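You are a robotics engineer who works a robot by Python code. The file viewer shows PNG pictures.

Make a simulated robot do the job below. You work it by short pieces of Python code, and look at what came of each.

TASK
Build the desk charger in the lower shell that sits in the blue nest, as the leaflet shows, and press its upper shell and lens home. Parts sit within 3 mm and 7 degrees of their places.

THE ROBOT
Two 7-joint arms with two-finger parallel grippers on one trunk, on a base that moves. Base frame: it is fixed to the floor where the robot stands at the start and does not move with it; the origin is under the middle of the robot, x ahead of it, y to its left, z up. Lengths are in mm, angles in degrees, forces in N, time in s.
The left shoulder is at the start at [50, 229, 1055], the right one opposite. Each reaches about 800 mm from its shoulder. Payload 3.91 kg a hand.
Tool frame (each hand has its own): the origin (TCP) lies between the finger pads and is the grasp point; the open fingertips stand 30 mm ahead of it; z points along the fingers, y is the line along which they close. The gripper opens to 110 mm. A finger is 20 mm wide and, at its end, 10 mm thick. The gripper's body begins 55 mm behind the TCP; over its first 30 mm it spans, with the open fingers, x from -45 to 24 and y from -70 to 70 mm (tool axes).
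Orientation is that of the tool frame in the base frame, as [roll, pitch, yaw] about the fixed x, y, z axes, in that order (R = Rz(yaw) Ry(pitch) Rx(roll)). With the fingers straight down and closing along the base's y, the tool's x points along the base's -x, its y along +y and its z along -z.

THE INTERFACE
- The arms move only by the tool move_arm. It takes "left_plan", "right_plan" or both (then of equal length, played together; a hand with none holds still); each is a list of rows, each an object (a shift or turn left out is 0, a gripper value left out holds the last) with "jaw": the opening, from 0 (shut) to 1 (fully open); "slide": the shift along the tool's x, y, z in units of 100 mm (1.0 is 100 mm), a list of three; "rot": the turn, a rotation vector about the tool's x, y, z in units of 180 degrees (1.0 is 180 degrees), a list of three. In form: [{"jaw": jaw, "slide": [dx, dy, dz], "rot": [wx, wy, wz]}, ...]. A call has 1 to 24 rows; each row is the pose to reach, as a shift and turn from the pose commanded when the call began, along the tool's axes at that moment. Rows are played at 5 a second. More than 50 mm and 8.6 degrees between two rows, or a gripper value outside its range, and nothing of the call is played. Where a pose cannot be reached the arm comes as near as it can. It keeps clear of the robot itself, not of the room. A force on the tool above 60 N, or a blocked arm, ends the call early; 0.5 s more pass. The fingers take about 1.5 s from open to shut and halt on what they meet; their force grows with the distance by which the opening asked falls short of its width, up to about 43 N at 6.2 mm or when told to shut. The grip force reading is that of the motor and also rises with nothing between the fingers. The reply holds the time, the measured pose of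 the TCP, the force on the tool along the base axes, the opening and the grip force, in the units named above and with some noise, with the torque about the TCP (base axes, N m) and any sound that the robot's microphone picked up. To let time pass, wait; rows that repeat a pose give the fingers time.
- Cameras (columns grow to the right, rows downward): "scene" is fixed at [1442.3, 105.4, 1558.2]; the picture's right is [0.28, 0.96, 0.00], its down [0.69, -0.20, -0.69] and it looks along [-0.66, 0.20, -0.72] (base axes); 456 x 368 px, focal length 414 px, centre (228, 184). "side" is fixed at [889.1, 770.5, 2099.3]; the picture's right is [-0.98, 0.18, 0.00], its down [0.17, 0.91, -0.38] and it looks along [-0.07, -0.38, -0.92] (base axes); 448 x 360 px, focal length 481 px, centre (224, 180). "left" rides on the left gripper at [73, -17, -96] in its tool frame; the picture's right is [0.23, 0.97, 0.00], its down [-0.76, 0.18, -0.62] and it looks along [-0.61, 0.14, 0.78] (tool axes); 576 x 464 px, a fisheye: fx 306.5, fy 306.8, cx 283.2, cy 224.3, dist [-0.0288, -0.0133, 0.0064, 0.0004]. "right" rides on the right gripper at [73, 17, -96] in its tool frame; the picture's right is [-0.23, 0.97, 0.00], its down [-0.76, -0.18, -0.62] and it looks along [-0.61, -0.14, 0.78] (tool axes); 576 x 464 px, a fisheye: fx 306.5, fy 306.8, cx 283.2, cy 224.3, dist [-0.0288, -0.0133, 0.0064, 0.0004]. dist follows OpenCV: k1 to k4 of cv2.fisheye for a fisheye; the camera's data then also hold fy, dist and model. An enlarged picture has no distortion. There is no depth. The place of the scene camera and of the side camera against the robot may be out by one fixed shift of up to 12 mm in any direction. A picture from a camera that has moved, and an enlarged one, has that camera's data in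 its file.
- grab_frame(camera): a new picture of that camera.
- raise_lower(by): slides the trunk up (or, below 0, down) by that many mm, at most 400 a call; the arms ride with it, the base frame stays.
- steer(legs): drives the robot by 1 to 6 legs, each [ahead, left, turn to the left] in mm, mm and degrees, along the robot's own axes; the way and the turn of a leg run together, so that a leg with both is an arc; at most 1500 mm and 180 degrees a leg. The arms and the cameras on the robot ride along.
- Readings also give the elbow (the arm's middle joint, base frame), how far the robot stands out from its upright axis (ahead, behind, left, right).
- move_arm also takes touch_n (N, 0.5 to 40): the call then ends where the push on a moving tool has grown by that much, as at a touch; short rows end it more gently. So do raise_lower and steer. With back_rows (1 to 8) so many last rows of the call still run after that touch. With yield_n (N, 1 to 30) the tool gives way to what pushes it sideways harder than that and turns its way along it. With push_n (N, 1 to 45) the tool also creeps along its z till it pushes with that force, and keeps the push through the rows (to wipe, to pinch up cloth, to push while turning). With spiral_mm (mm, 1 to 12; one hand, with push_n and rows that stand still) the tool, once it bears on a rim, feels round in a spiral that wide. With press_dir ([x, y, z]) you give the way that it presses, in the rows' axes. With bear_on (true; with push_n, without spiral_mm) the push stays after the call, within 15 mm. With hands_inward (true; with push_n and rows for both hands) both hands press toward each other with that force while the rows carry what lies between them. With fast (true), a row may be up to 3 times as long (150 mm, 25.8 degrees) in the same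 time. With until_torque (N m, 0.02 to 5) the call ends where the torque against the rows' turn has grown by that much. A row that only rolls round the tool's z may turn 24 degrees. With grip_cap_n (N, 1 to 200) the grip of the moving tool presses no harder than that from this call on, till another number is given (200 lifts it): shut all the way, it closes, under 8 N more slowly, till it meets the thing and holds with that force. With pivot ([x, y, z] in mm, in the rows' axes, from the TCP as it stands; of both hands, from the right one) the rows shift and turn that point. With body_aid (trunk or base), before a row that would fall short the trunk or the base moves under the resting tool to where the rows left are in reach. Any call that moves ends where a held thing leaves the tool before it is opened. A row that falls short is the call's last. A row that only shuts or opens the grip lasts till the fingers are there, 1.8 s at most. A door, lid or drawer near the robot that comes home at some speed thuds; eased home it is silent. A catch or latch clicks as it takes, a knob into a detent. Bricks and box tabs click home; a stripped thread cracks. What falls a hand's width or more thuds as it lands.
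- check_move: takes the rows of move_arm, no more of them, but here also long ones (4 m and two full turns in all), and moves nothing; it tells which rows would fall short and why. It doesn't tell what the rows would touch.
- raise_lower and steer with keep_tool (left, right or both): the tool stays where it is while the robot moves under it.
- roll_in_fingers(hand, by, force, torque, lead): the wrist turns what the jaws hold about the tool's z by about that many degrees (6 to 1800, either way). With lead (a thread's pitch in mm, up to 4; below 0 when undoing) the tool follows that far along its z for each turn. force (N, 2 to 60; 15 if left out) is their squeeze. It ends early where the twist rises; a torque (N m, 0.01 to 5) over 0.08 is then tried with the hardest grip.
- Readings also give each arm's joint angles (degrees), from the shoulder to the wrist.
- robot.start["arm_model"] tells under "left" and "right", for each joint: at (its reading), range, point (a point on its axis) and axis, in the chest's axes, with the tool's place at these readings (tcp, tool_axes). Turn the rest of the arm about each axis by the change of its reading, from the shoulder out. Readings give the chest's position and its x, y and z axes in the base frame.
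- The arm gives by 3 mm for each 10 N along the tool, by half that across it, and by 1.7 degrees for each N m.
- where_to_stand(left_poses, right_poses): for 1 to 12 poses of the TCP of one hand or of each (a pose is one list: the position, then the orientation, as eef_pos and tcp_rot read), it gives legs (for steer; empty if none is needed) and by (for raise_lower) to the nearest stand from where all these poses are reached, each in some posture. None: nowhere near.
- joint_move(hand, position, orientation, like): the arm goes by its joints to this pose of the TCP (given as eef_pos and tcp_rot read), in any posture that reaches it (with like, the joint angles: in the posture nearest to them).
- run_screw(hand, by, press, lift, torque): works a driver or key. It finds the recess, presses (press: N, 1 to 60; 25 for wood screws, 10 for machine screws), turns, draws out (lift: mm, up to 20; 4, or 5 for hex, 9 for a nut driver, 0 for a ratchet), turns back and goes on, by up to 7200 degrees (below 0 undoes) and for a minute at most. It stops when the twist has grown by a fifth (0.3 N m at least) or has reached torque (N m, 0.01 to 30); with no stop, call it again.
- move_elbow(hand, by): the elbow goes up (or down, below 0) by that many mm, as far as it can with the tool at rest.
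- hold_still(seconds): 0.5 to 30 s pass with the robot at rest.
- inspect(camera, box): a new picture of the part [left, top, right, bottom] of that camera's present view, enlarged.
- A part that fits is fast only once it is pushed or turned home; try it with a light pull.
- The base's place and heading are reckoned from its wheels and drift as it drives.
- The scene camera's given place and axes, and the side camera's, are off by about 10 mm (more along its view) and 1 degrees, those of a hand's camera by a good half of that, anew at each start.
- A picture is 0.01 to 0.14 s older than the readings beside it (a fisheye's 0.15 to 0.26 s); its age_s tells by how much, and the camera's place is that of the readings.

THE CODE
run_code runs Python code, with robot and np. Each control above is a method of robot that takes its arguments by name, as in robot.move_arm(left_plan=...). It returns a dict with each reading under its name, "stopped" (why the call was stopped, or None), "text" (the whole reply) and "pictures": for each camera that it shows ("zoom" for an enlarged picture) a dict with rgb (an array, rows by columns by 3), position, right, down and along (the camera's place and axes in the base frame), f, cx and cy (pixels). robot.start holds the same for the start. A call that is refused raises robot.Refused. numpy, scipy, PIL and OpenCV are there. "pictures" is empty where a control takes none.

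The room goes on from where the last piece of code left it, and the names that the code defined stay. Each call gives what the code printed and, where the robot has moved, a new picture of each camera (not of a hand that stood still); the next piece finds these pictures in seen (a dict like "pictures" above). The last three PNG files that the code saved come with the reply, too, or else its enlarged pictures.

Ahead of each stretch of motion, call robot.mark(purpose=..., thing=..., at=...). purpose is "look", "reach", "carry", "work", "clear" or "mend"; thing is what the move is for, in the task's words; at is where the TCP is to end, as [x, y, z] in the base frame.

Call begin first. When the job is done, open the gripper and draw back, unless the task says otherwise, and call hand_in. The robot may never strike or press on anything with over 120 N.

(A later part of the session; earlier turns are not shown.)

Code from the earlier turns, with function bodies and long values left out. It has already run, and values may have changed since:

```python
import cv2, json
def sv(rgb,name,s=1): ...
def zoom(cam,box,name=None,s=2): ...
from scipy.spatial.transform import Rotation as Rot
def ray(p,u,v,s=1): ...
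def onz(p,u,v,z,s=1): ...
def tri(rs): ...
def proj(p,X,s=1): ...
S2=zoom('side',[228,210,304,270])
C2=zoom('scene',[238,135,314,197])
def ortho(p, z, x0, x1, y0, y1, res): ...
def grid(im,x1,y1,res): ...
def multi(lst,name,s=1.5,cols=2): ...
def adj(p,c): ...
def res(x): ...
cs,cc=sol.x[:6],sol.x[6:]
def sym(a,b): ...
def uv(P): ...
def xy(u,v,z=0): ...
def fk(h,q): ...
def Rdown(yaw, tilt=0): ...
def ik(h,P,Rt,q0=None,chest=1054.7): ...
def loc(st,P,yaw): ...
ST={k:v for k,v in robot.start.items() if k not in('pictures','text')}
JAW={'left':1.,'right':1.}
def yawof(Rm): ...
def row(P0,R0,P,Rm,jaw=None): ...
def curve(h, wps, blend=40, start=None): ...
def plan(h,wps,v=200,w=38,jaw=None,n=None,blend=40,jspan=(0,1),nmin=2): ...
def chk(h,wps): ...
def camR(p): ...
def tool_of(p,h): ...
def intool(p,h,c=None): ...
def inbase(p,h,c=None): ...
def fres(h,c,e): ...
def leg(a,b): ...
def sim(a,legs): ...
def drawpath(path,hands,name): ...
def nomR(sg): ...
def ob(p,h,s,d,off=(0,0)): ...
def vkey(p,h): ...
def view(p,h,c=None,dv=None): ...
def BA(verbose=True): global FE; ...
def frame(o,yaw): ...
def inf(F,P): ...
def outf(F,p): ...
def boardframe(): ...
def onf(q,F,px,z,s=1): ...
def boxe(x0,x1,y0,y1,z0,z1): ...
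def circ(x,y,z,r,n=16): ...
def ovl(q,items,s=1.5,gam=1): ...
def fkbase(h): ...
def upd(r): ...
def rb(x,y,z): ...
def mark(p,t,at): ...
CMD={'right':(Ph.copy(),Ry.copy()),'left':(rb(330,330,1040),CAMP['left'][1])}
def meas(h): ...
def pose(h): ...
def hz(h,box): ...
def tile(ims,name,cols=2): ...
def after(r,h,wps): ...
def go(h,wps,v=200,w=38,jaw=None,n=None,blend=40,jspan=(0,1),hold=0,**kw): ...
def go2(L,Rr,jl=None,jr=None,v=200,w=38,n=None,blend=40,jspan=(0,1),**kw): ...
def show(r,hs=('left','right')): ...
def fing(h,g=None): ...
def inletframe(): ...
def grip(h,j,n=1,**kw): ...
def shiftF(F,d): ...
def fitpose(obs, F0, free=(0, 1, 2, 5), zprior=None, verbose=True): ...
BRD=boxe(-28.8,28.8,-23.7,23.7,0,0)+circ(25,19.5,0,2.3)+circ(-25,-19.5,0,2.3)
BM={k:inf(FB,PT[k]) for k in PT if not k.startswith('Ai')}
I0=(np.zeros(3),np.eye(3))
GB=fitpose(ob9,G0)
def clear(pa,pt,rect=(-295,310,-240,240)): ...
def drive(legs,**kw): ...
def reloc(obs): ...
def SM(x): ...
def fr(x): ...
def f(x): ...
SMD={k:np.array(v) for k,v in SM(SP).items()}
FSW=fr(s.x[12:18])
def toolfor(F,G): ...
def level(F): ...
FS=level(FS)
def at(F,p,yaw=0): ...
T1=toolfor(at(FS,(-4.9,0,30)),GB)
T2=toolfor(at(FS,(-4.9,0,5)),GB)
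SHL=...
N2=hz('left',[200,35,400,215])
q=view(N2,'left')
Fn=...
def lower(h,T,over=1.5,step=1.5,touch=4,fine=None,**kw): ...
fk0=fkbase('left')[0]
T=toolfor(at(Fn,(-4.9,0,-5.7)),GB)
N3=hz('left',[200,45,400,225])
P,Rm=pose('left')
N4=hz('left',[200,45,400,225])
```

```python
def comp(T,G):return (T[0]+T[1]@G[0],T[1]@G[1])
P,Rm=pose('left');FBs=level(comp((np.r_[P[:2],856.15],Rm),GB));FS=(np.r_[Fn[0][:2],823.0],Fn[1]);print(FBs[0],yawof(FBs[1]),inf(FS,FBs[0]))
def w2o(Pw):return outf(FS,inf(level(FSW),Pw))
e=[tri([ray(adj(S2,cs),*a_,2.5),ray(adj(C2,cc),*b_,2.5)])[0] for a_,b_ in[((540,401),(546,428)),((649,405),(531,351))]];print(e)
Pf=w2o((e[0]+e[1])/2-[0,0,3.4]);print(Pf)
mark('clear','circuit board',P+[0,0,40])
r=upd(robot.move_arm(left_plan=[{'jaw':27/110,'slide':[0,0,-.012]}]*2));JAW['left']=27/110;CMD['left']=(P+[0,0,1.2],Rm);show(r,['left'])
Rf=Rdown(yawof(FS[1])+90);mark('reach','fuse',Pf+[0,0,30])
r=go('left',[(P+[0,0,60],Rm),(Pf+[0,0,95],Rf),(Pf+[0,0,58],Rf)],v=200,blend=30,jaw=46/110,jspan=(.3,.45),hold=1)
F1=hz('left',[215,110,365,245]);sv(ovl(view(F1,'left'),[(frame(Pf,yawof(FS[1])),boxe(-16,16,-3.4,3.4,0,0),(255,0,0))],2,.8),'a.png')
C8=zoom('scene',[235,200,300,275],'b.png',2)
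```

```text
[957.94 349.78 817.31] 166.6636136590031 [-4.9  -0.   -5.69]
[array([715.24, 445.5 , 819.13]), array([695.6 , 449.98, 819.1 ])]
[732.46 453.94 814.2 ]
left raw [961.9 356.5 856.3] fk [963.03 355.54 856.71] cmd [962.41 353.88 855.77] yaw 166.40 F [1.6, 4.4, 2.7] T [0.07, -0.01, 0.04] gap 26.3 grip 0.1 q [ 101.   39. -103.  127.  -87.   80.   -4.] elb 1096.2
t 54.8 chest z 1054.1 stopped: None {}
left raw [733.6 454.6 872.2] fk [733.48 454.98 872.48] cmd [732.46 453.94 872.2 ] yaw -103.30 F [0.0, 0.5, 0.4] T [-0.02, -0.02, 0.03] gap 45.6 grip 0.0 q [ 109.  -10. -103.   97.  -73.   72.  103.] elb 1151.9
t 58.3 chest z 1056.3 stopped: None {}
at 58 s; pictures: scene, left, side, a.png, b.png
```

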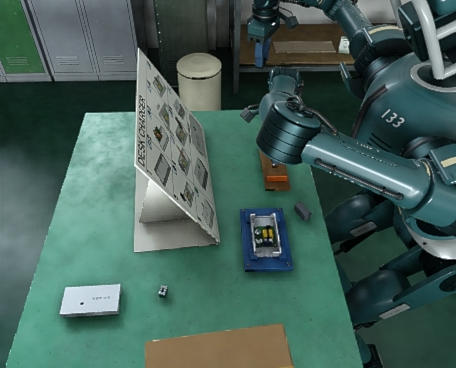

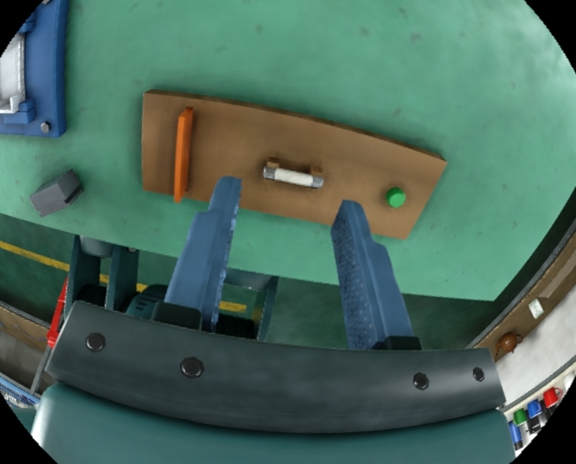

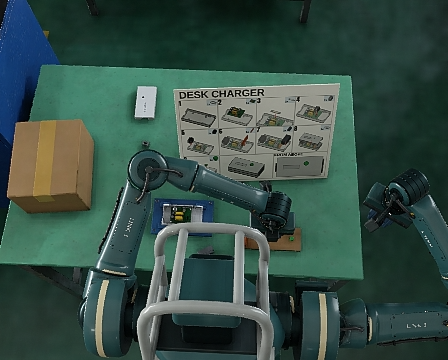

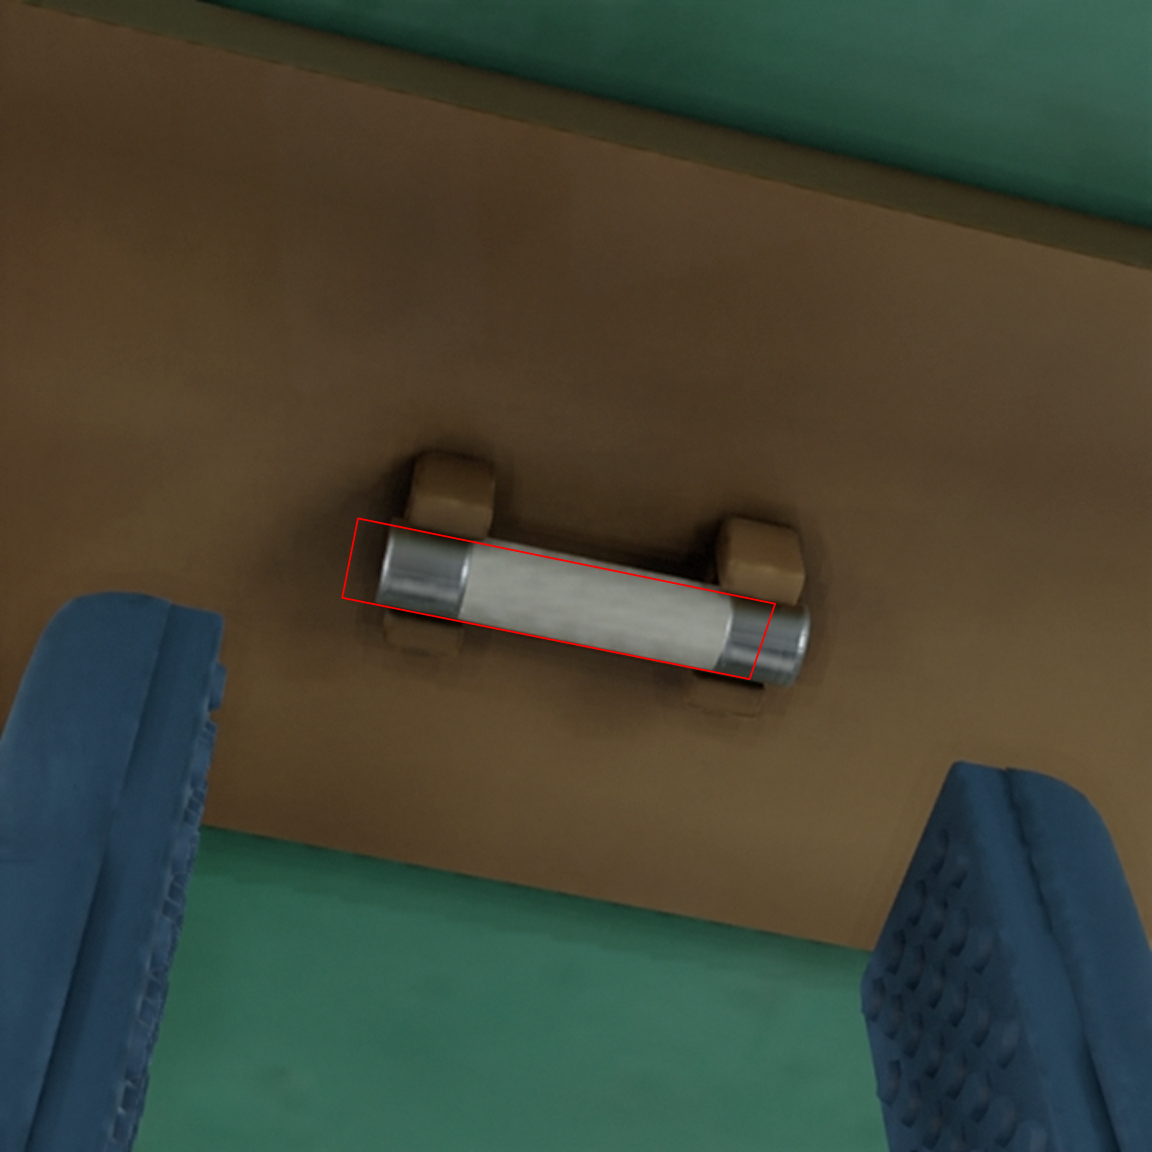

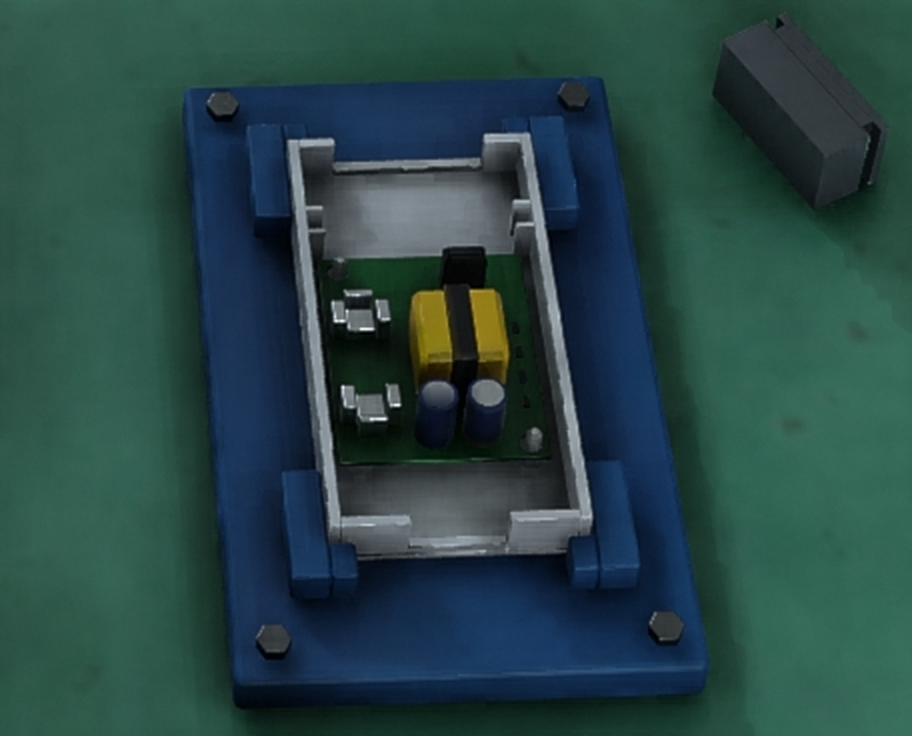

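```python
F2=hz('left',[130,80,240,210]);F3=hz('left',[350,135,460,250])
tile([ovl(F2,[],1.6,.8),ovl(F3,[],1.6,.8)],'a.png')
```

```text
at 58 s; pictures: a.png
```

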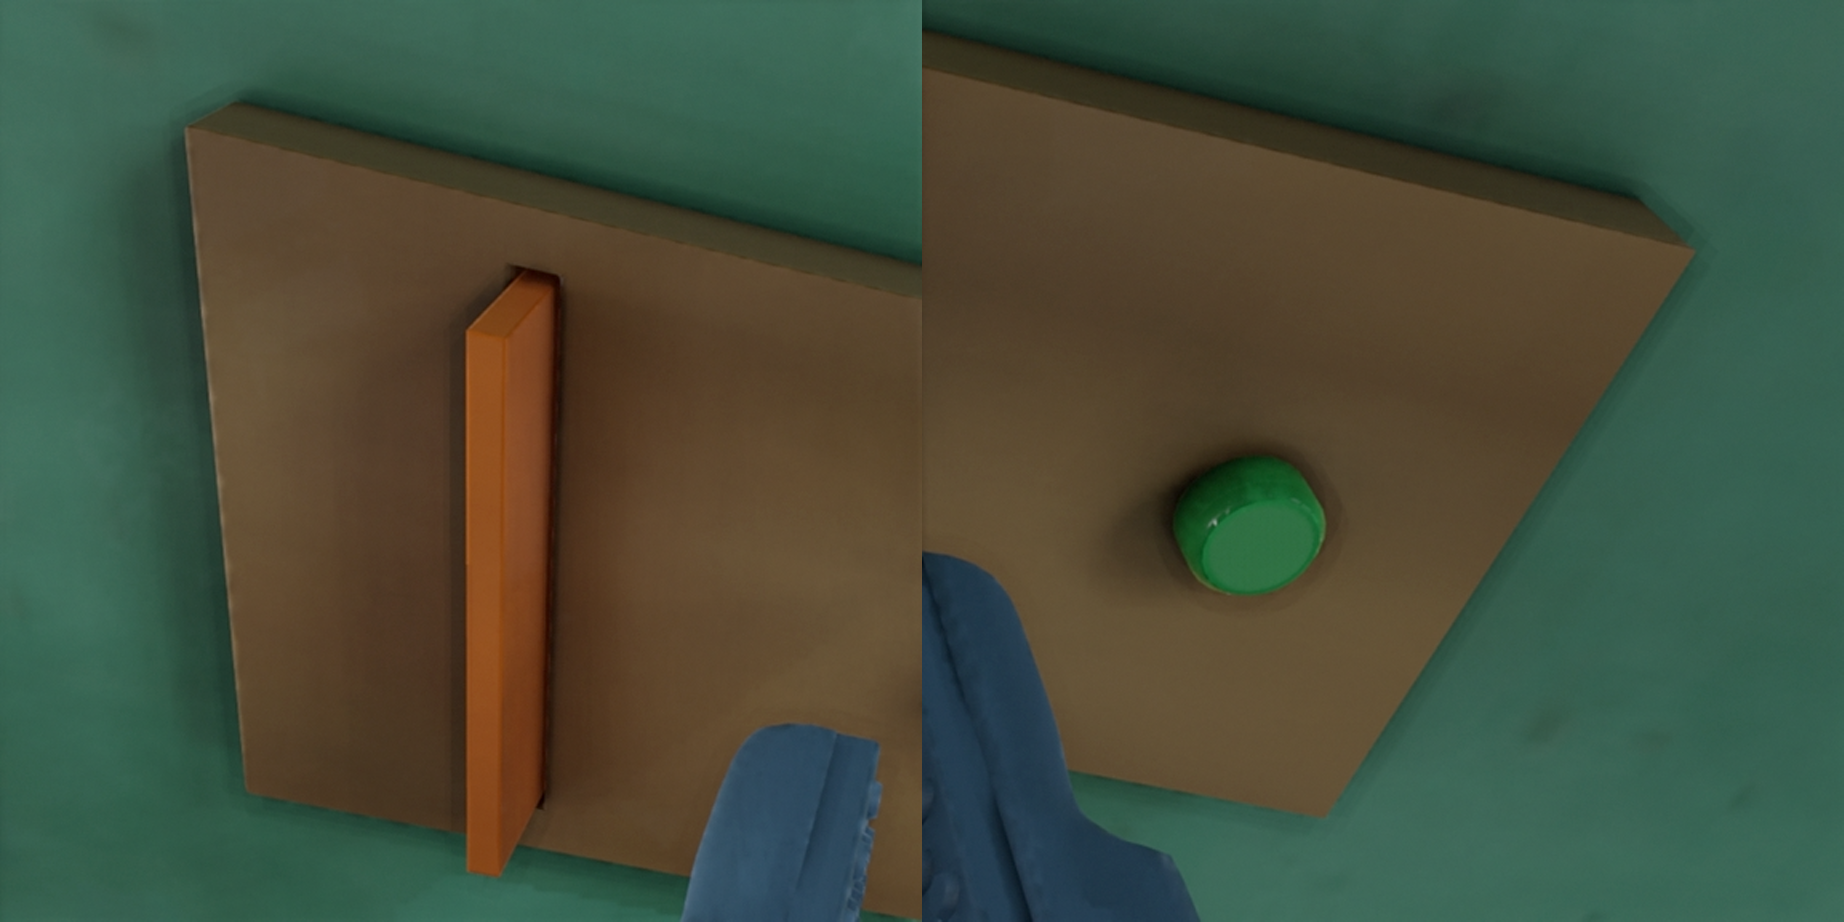

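```python
HM=dict(mp=(-89.5,31.7,0),mm=(-89.5,-31.7,0),pp=(89.5,31.7,0),pm=(89.5,-31.7,0))
qS,qC=adj(S2,cs),adj(C2,cc);q1,q2,q3=view(F1,'left'),view(F2,'left'),view(F3,'left')
FHW=fitpose([(qS,HM[k],np.array(p)/2.5) for k,p in dict(mp=(117,236),pp=(1070,278),pm=(1072,608),mm=(104,566)).items()]+[(qC,HM[k],np.array(p)/2.5) for k,p in dict(mp=(415,797),pp=(313,111),pm=(645,103),mm=(787,786)).items()],frame((705,448,809),166.7))
FH=fitpose([(q2,HM['mp'],np.array((187,128))/1.6),(q2,HM['mm'],np.array((247,792))/1.6),(q3,HM['pp'],np.array((773,250))/1.6),(q3,HM['pm'],np.array((404,818))/1.6)],frame(w2o(FHW[0]),166.7));print(w2o(FHW[0]))
def rf(q,F,px,s_):o,d=ray(q,*px,s_);return inf(F,o),F[1].T@d
def t3(nm,*a):X,e=tri([rf(*x) for x in a]);print(nm,X,e);return X
Xl=t3('lens',(qS,FHW,(940,424),2.5),(qC,FHW,(496,167),2.5),(q3,FH,(339,545),1.6))
Xb1=t3('bar+',(qS,FHW,(265,250),2.5),(qC,FHW,(437,622),2.5),(q2,FH,(486,334),1.6))
Xb2=t3('bar-',(qS,FHW,(256,521),2.5),(qC,FHW,(739,615),2.5),(q2,FH,(483,874),1.6))
print('bar thick',onf(q2,FH,(467,331),Xb1[2],1.6),onf(q2,FH,(506,337),Xb1[2],1.6),'slot',onf(q2,FH,(511,264),0,1.6),onf(q2,FH,(560,276),0,1.6),onf(q2,FH,(545,808),0,1.6))
print('table',[onf(q2,FH,(236,102),z,1.6) for z in(-9,-10,-11)])
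# fuse axis: mid-lines of the silhouettes
A_=[]
for nm,q,F,pts,s_ in[('S',qS,FHW,[(540,404.5),(650,409.5)],2.5),('C',qC,FHW,[(531,360),(547,440)],2.5),('H',q1,FH,[(465,580),(722,632)],2)]:
    (o,d1),(_,d2)=rf(q,F,pts[0],s_),rf(q,F,pts[1],s_);n_=np.cross(d1,d2);n_/=np.linalg.norm(n_);A_.append((n_,n_@o))
M=np.array([a[0][1:] for a in A_]);b_=np.array([a[1] for a in A_]);yz=np.linalg.lstsq(M,b_,rcond=None)[0];print('axis y,z',yz,M@yz-b_)
print([onf(q1,FH,p,yz[1],2) for p in[(381,563),(805,648),(600,563),(588,643)]])
```

```text
fit [705.38 448.32 809.  ] yaw 166.62 tilt [0. 0.] rms 0.46 max 0.9
fit [729.62 454.56 807.16] yaw 166.39 tilt [0. 0.] rms 0.71 max 1.4
[732.43 454.52 807.49]
lens [64.09  0.43  6.6 ] [0.1, 0.2, 0.1]
bar+ [-62.02  25.98  14.31] [0.2, 0.1, 0.1]
bar- [-62.11 -25.78  14.14] [0.1, 0.1, 0.1]
bar thick [-63.51  26.    14.31] [-60.56  26.22  14.31] slot [-64.09  26.94   0.  ] [-60.08  26.88   0.  ] [-59.9  -26.59   0.  ]
table [array([-89.19,  31.89,  -9.  ]), array([-89.59,  31.6 , -10.  ]), array([-90.  ,  31.31, -11.  ])]
axis y,z [0.4  7.71] [0.03 0.09 0.06]
[array([-16.63,   0.39,   7.71]), array([16.25,  0.61,  7.71]), array([-0.77,  4.1 ,  7.71]), array([ 0.02, -2.73,  7.71])]
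at 58 s; pictures: none, as the robot has not moved
```

```python
FF=at(FH,(-.2,.45,7.7),.3);Rf=Rdown(yawof(FF[1])+90);Pg=outf(FF,(0,2.5,29.4));print(Pg)
mark('reach','fuse',Pg)
r=go('left',[(Pg+[0,0,14],Rf),(Pg,Rf)],v=55,jaw=39/110,jspan=(0,.2),blend=8,hold=1)
F4=hz('left',[225,130,365,250]);sv(ovl(view(F4,'left'),[(FF,boxe(-16,16,-3.15,3.15,0,0),(255,0,0)),(pose('left'),fing('left'),(255,255,0))],1.8,.8),'a.png')
```

```text
[729.13 451.65 844.26]
left raw [729.2 452.5 844.5] fk [729.6  452.26 845.11] cmd [729.13 451.65 844.26] yaw -103.30 F [0.5, 0.0, 0.1] T [0.0, -0.01, 0.0] gap 38.6 grip 0.0 q [ 106.  -12. -106.   96.  -75.   70.  103.] elb 1133.3
t 59.6 chest z 1056.3 stopped: None {}
at 60 s; pictures: scene, left, side, a.png
```

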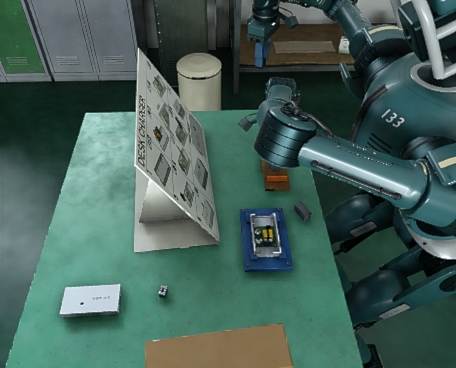

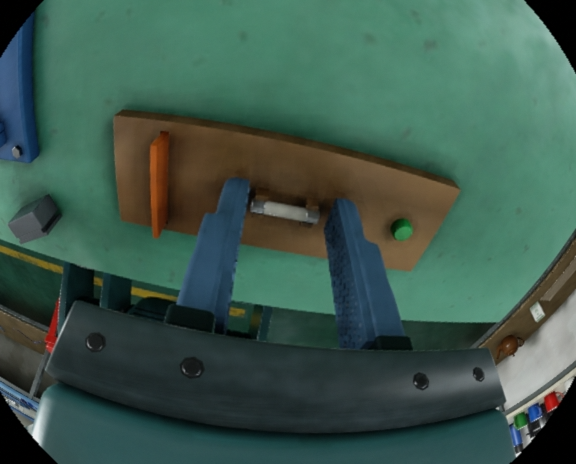

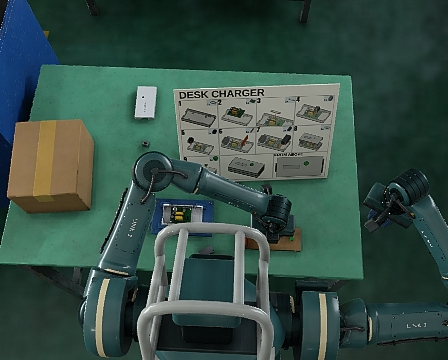

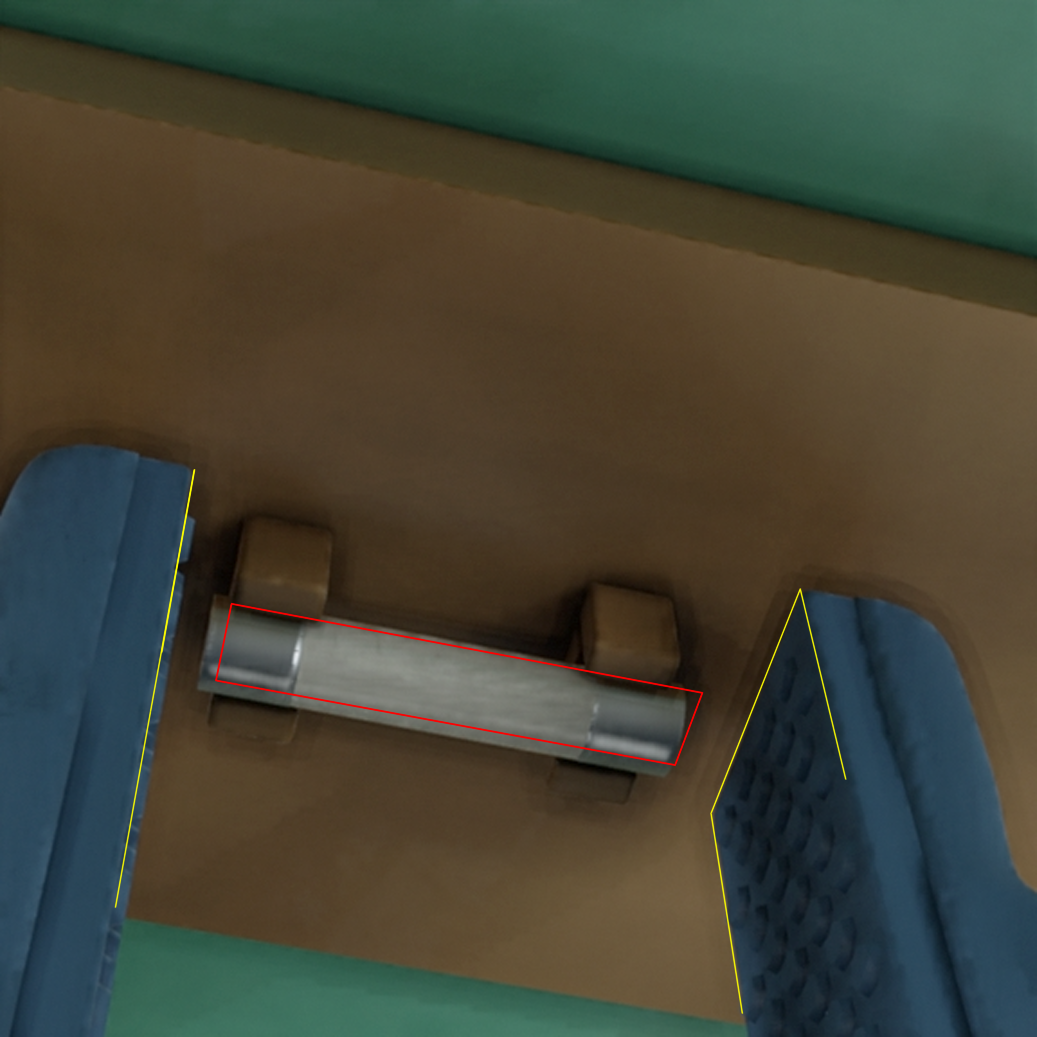

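```python
r=grip('left',0,n=2,grip_cap_n=20)
F5=hz('left',[235,150,355,250]);sv(ovl(view(F5,'left'),[(pose('left'),fing('left'),(255,255,0))],1.5,.8),'a.png')
if 29<ST['left_finger_gap']<33:
    P,Rm=pose('left');GF=(np.array([-2.5,0,29.4]),Rm.T@FF[1])
    FFt=at(FBs,(-3.8,16.05,8.3));T2=toolfor(at(FFt,(0,0,13)),GF);T1=toolfor(at(FFt,(0,0,45)),GF);mark('carry','fuse',toolfor(FFt,GF)[0])
    r=go('left',[(P+[0,0,55],Rm),T1,T2],v=150,blend=28,hold=1)
    F6=hz('left',[215,110,375,255]);sv(ovl(view(F6,'left'),[(FBs,BRD,(255,0,0)),(FS,SHL,(255,0,0))],2.2,.8),'b.png')
```

```text
left raw [731.  452.7 845.7] fk [730.12 452.11 845.15] cmd [729.13 451.65 844.26] yaw -103.30 F [-0.4, 0.3, 0.1] T [0.04, -0.01, 0.0] gap 30.8 grip 21.0 q [ 106.  -12. -106.   96.  -75.   70.  103.] elb 1137.0
t 60.8 chest z 1056.3 stopped: None {'left_mean force': [0.68, 0.44, 0.42], 'right_mean force': [0.04, -0.32, 0.06]}
left raw [956.9 332.4 867.5] fk [956.15 332.71 868.97] cmd [957.36 330.86 868.01] yaw -103.30 F [-0.3, 0.0, 0.5] T [-0.01, 0.01, -0.01] gap 30.8 grip 20.9 q [ 110.   36. -112.  122.  -80.   74.   81.] elb 1137.2
t 63.8 chest z 1055.3 stopped: None {}
at 64 s; pictures: scene, left, side, a.png, b.png
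```

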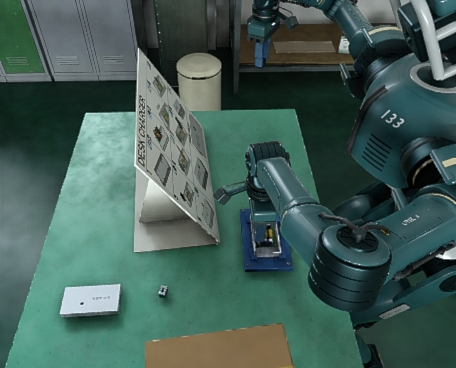

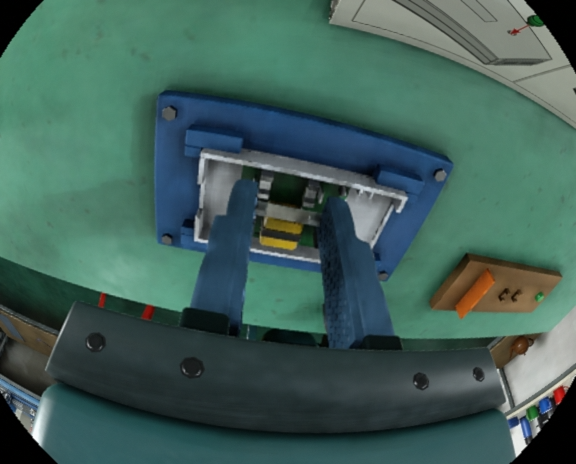

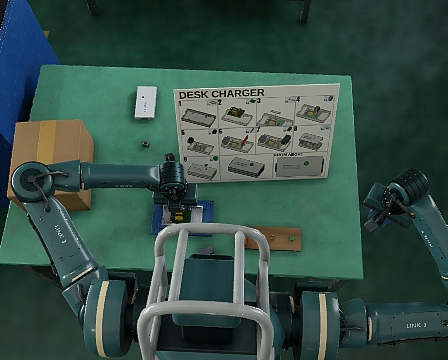

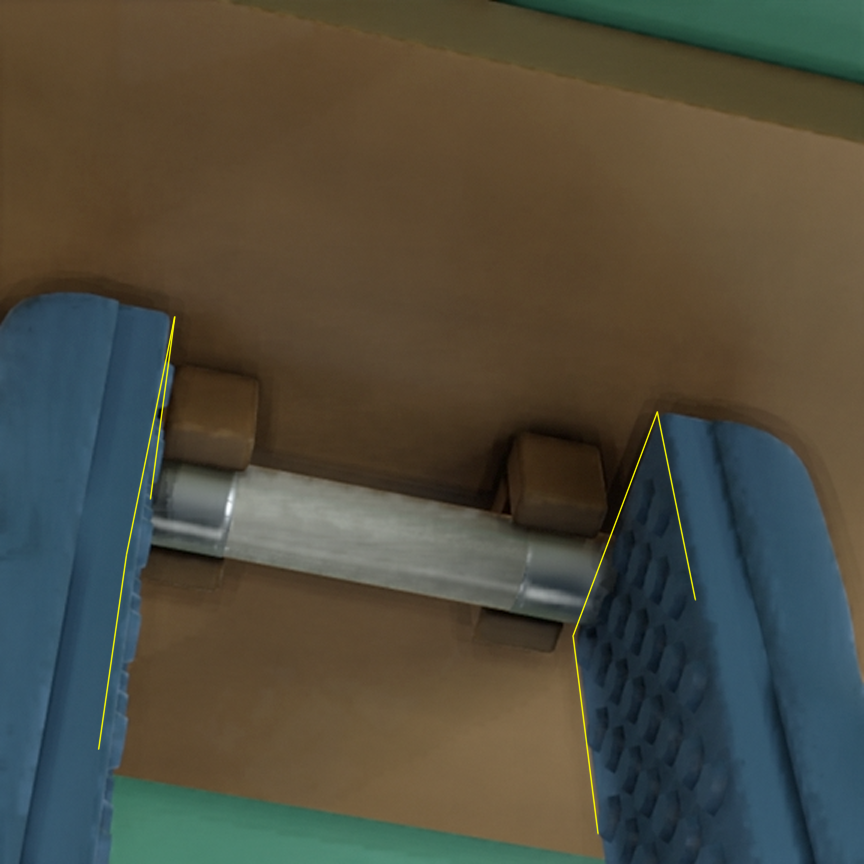

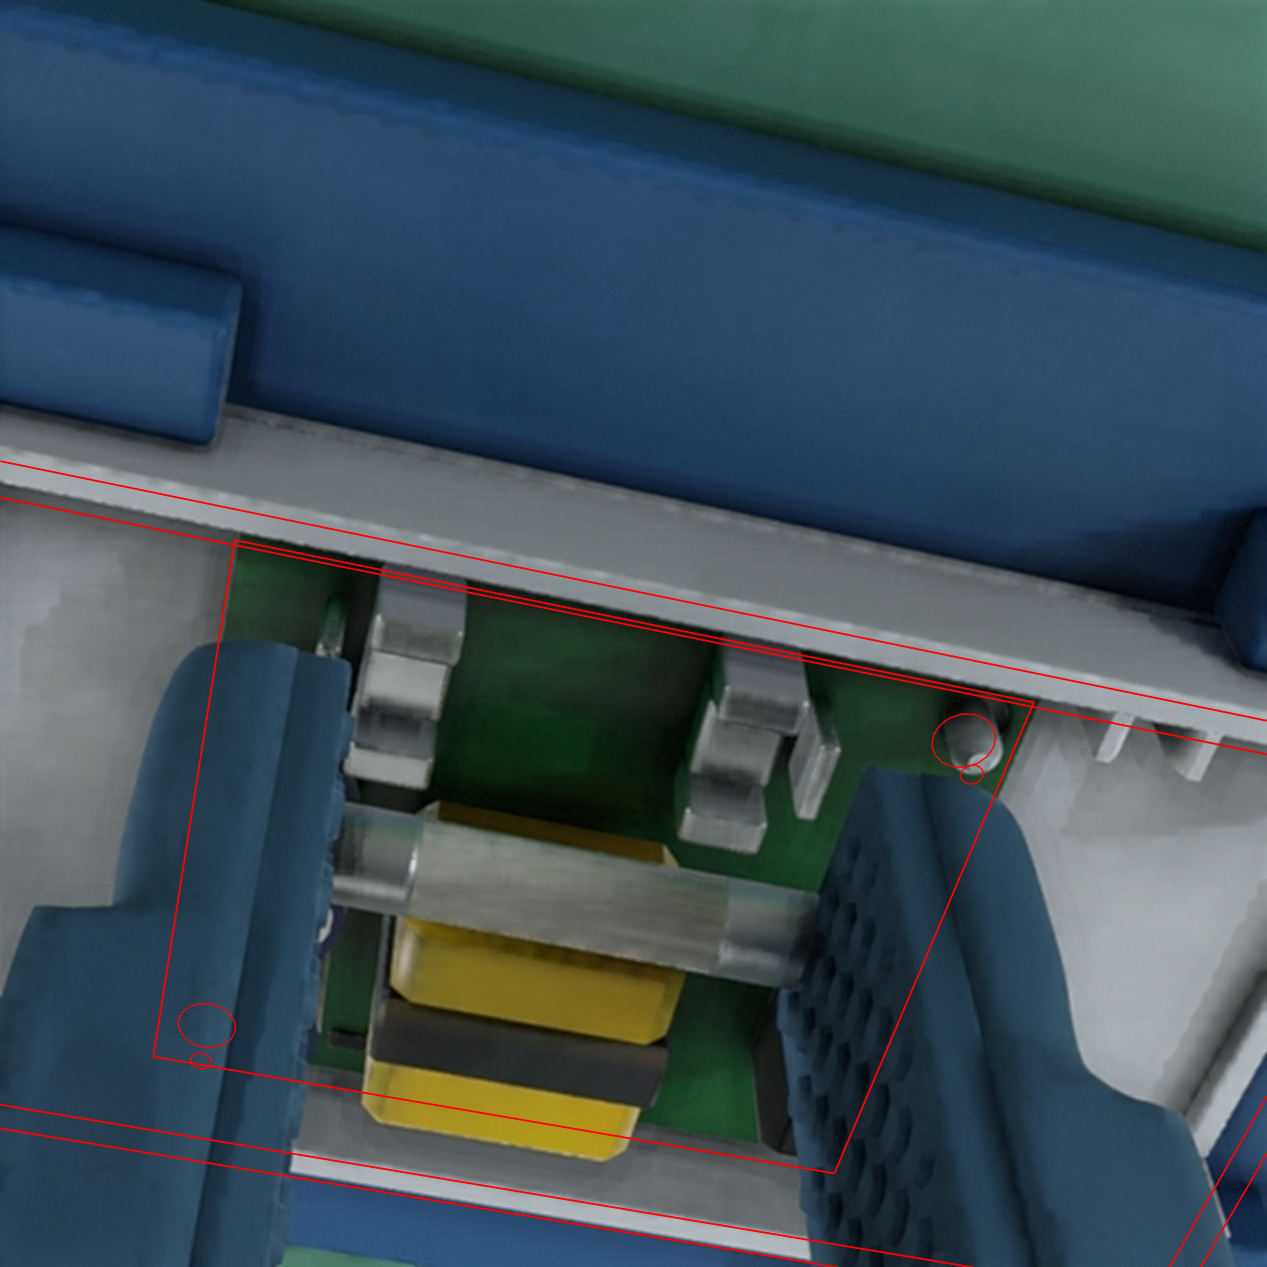

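```python
BM.update(Ajpo=np.array([8.2,21.15,7.6]),Ajpi=np.array([8.2,10.85,7.6]),Ajmo=np.array([-15.8,21.15,7.6]),Ajmi=np.array([-15.8,10.85,7.6]),pin=np.array([24.95,19.45,4.4]),sadp=np.array([8.2,16,5.1]),sadm=np.array([-15.8,16,5.1]))
q=view(F6,'left');ob6=[(q,BM[k],np.array(p)/2.2) for k,p in dict(Ajmo=(416,640),Ajmi=(389,767),Ajpo=(760,713),Ajpi=(721,833),Aep=(817,782),pin=(980,757),sadp=(738,755),sadm=(400,684)).items()]
F6b=hz('left',[150,85,460,295]);qb=view(F6b,'left');sv(ovl(qb,[(FS,SHL,(255,0,0))],2.6,.8)[330:1150],'a.png')
Fa=fitpose(ob6,FBs);Fa2=fitpose(ob6,FBs,zprior=(FBs[0][2]-.5,.2));print(inf(FBs,Fa[0]),inf(FBs,Fa2[0]))
for p_,s_,pts in[(F4,1.8,[(296,662),(590,715)]),(F5,1.5,[(227,510),(524,566)]),(F6,2.2,[(414,866),(720,928)])]:
    qt=intool(p_,'left');print([onf(qt,I0,p,29.4,s_) for p in pts])
C9=zoom('scene',[240,205,295,265],'b.png',2)
```

```text
fit [957.68 347.93 817.23] yaw 166.14 tilt [0. 0.] rms 0.72 max 1.4
fit [957.66 348.16 816.87] yaw 166.16 tilt [0. 0.] rms 0.73 max 1.6
[-0.17  1.86 -0.08] [-0.1   1.65 -0.44]
[array([ -2.96, -11.06,  29.4 ]), array([-2.82,  9.14, 29.4 ])]
[array([ -3.95, -10.02,  29.4 ]), array([-4.03, 10.77, 29.4 ])]
[array([-3.76, -9.84, 29.4 ]), array([-4.17, 10.58, 29.4 ])]
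at 64 s; pictures: a.png, b.png
```

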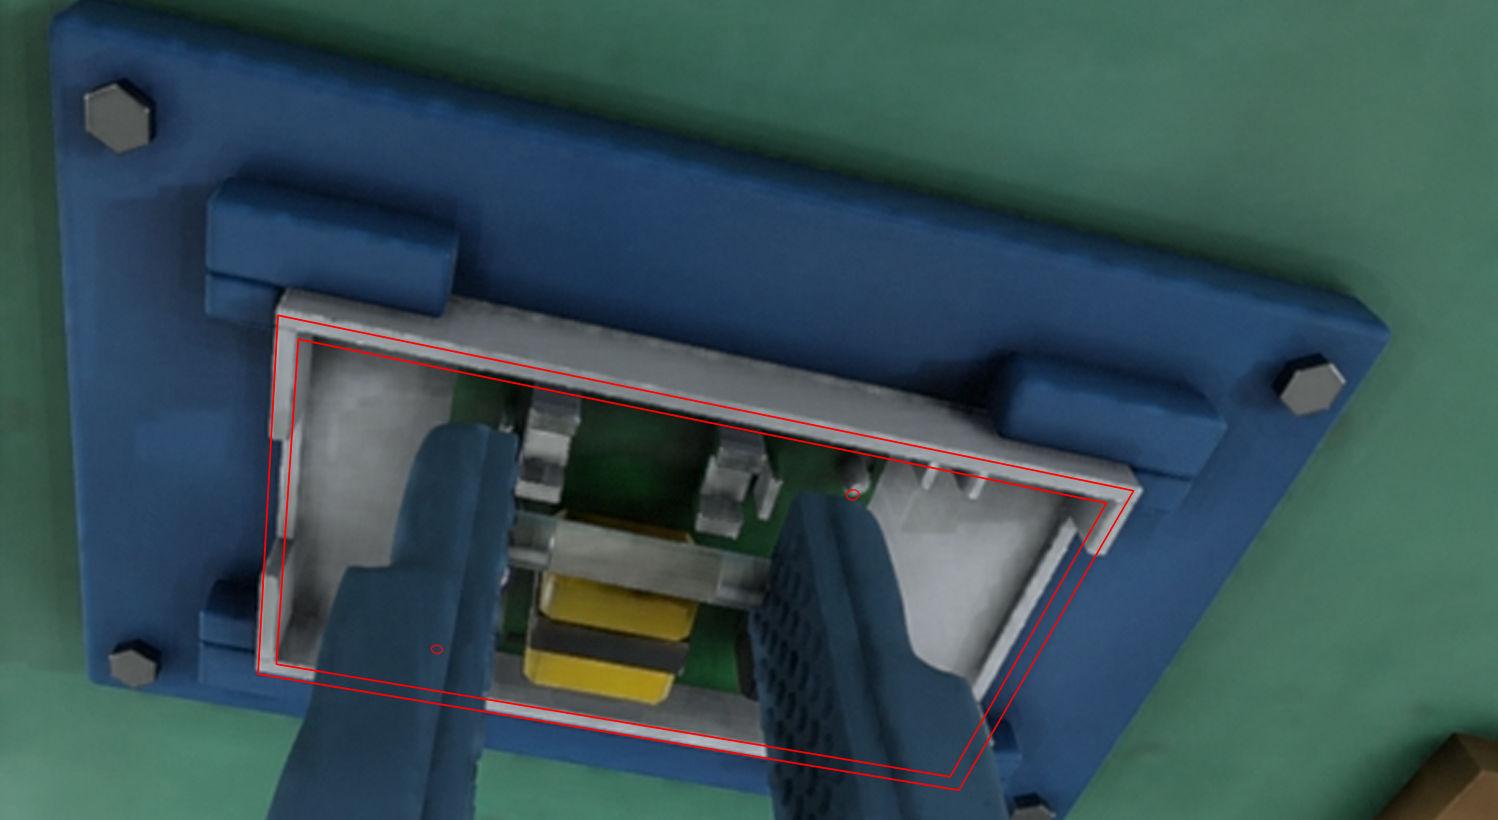

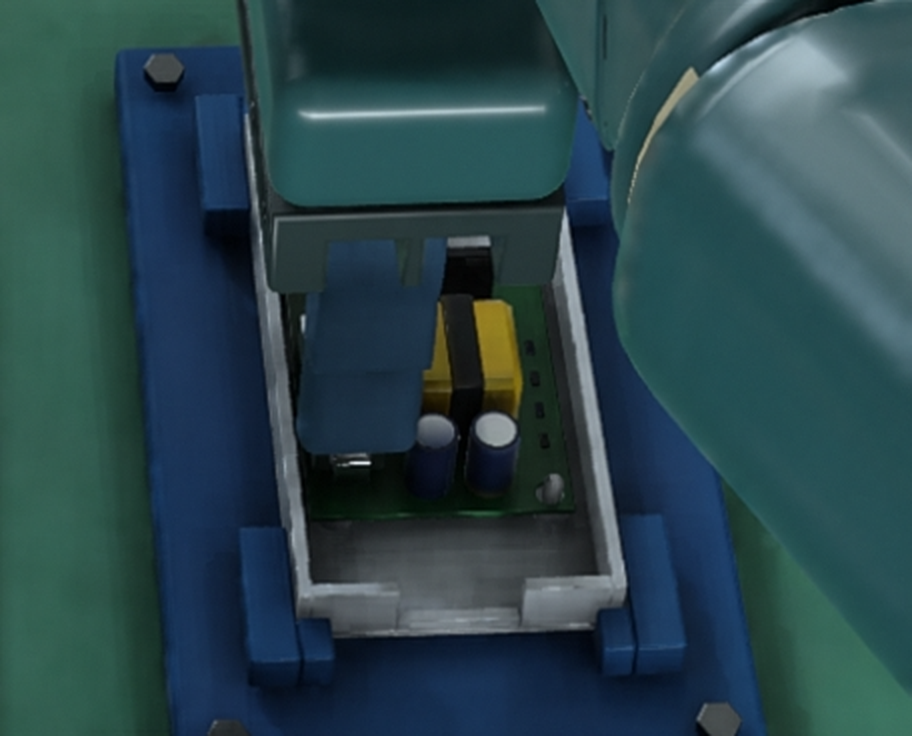

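```python
def rect(q,F,z,x0,x1,y0,y1,res=.05,gam=.7,gr=5):
    # picture: right=+y, down=-x of frame F (tool-like)
    xs=np.arange(x1,x0,-res);ys=np.arange(y0,y1,res);X,Y=np.meshgrid(xs,ys,indexing='ij')
    P=np.stack([X.ravel(),Y.ravel(),np.full(X.size,z)],1)@F[1].T+F[0]
    u_=proj(q,P).reshape(len(xs),len(ys),2).astype(np.float32)
    im=cv2.remap(((np.asarray(q['rgb'])/255.)**gam*255).astype(np.uint8),u_[...,0]-.5,u_[...,1]-.5,cv2.INTER_CUBIC)
    for x in np.arange(np.ceil(x0/gr)*gr,x1+.01,gr):
        for y in np.arange(np.ceil(y0/gr)*gr,y1+.01,gr):cv2.drawMarker(im,(int((y-y0)/res),int((x1-x)/res)),(255,0,0) if x==0 or y==0 else (255,255,0),cv2.MARKER_CROSS,7,1)
    return im
F7=hz('left',[235,165,345,250])
tile([rect(intool(p,'left'),I0,29.4,-12,10,-22,22,.045) for p in(F4,F5,F7)],'a.png',1)
```

```text
at 64 s; pictures: a.png
```

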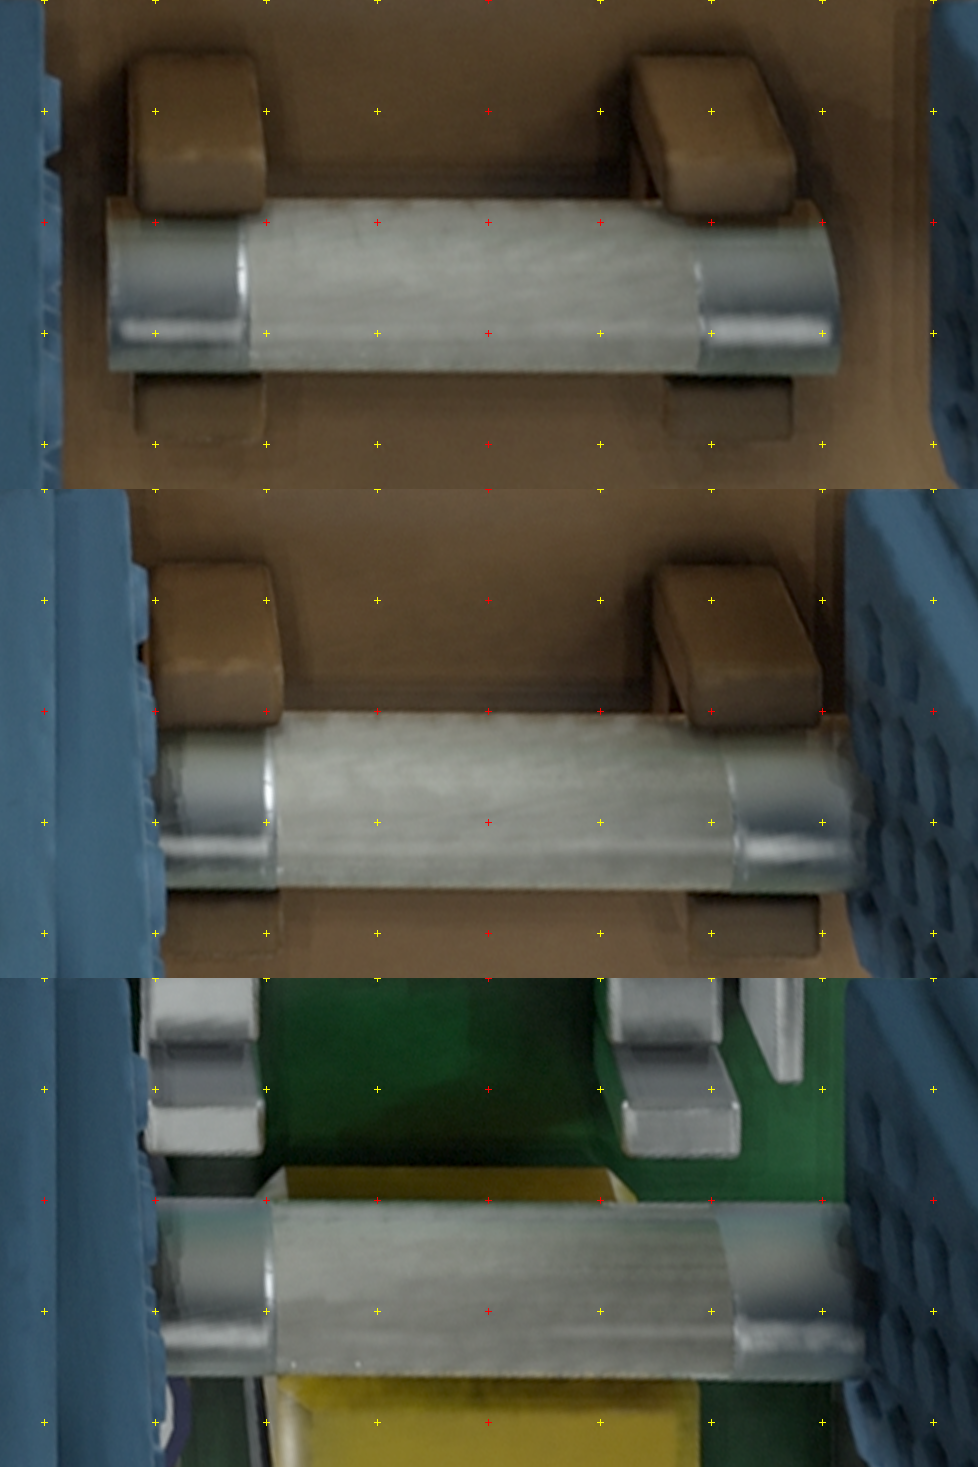

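```python
Fw=fitpose([(qb,SMD[k],(np.array(p)+[0,330])/2.6) for k,p in dict(bmp=(118,117),bpp=(1309,385),bmm=(133,663),cmp=(279,309),cpp=(1141,490),cmm=(259,668)).items()],FS);print(inf(FS,Fw[0]))
Fa=fitpose(ob6,FBs,zprior=(Fw[0][2]-5.7,.05));Fa=frame(np.r_[Fa[0][:2],817.0],yawof(Fw[1]));print(inf(FBs,Fa[0]))
GF=(np.array([-2.75,0,27.6]),GF[1]);FFt=at(Fa,(-3.8,16.0,8.3));T=toolfor(at(FFt,(0,0,4.2)),GF)
r=go('left',[(T[0]+[0,0,4],T[1]),T],v=25,blend=3,hold=2)
F8=hz('left',[225,140,365,250]);q=view(F8,'left');sv(ovl(q,[(Fa,boxe(5.2,11.2,19.7,22.6,7.6,7.6)+boxe(-18.8,-12.8,19.7,22.6,7.6,7.6),(255,0,0))],2,.7)[250:950],'a.png')
```

```text
fit [952.95 349.6  823.56] yaw 166.42 tilt [0. 0.] rms 0.96 max 1.5
[-0.09  1.33  0.56]
fit [957.72 347.54 817.86] yaw 166.12 tilt [0. 0.] rms 0.77 max 1.7
[-0.3   2.23 -0.31]
left raw [957.5 328.9 858.3] fk [956.83 330.15 858.56] cmd [957.01 328.42 857.1 ] yaw -103.30 F [0.4, 0.8, 3.4] T [0.01, -0.01, -0.01] gap 30.8 grip 20.9 q [ 109.   36. -112.  121.  -82.   73.   81.] elb 1133.1
t 65.1 chest z 1055.3 stopped: None {'left_mean force': [0.2, 1.22, 3.31], 'right_mean force': [0.13, -0.13, -0.4]}
at 65 s; pictures: scene, left, side, a.png
```

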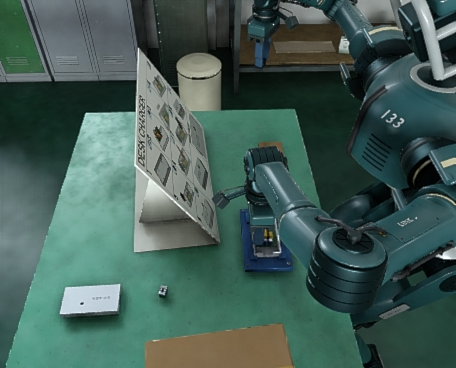

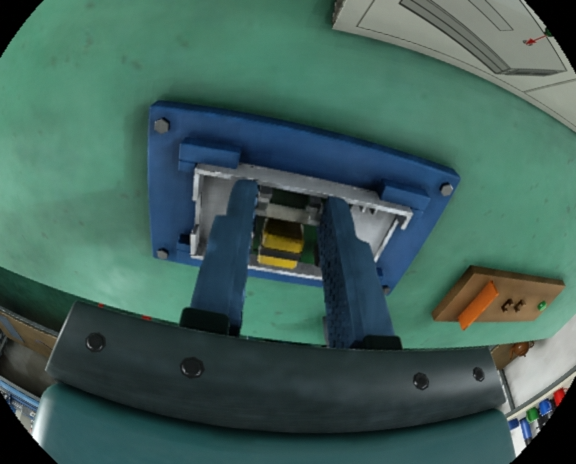

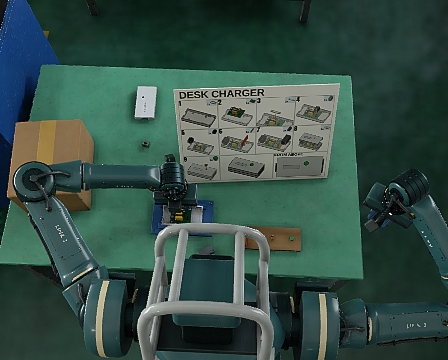

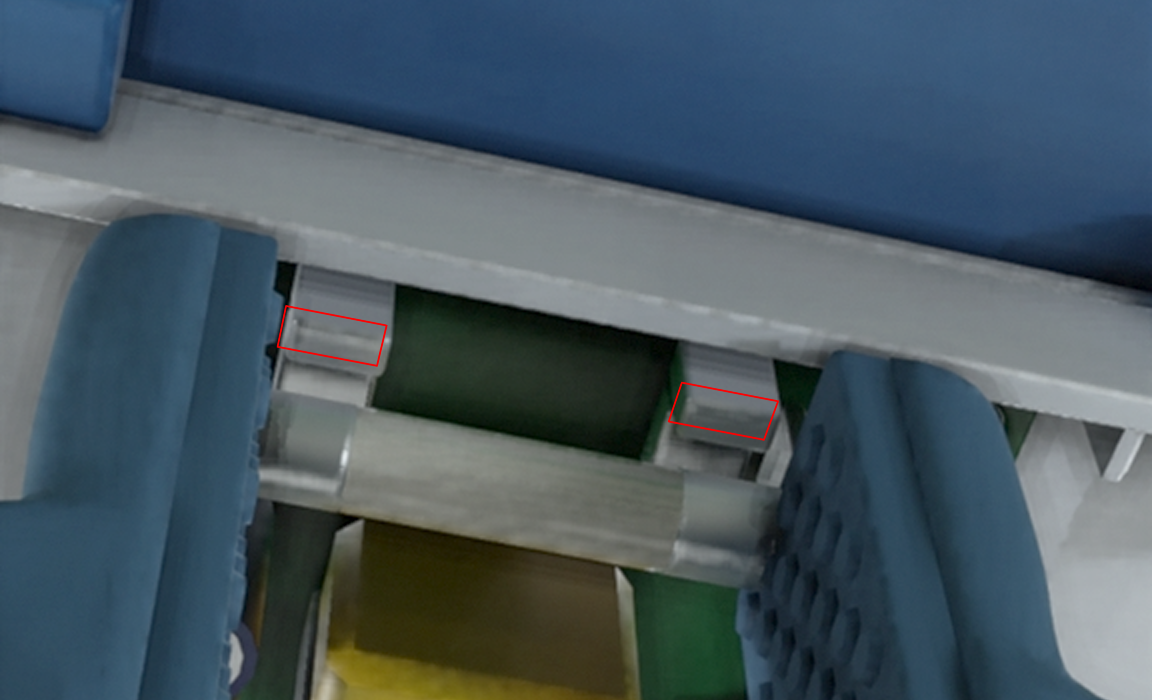

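```python
F8b=hz('left',[140,95,470,300]);qb=view(F8b,'left');sv(ovl(qb,[(Fw,SHL,(255,0,0))],2.8,.8)[400:1250],'a.png')
C9=zoom('scene',[240,212,290,262],'b.png',2)
print(ST['left_ft_torque'])
```

```text
[0.01, -0.01, -0.01]
at 65 s; pictures: a.png, b.png
```

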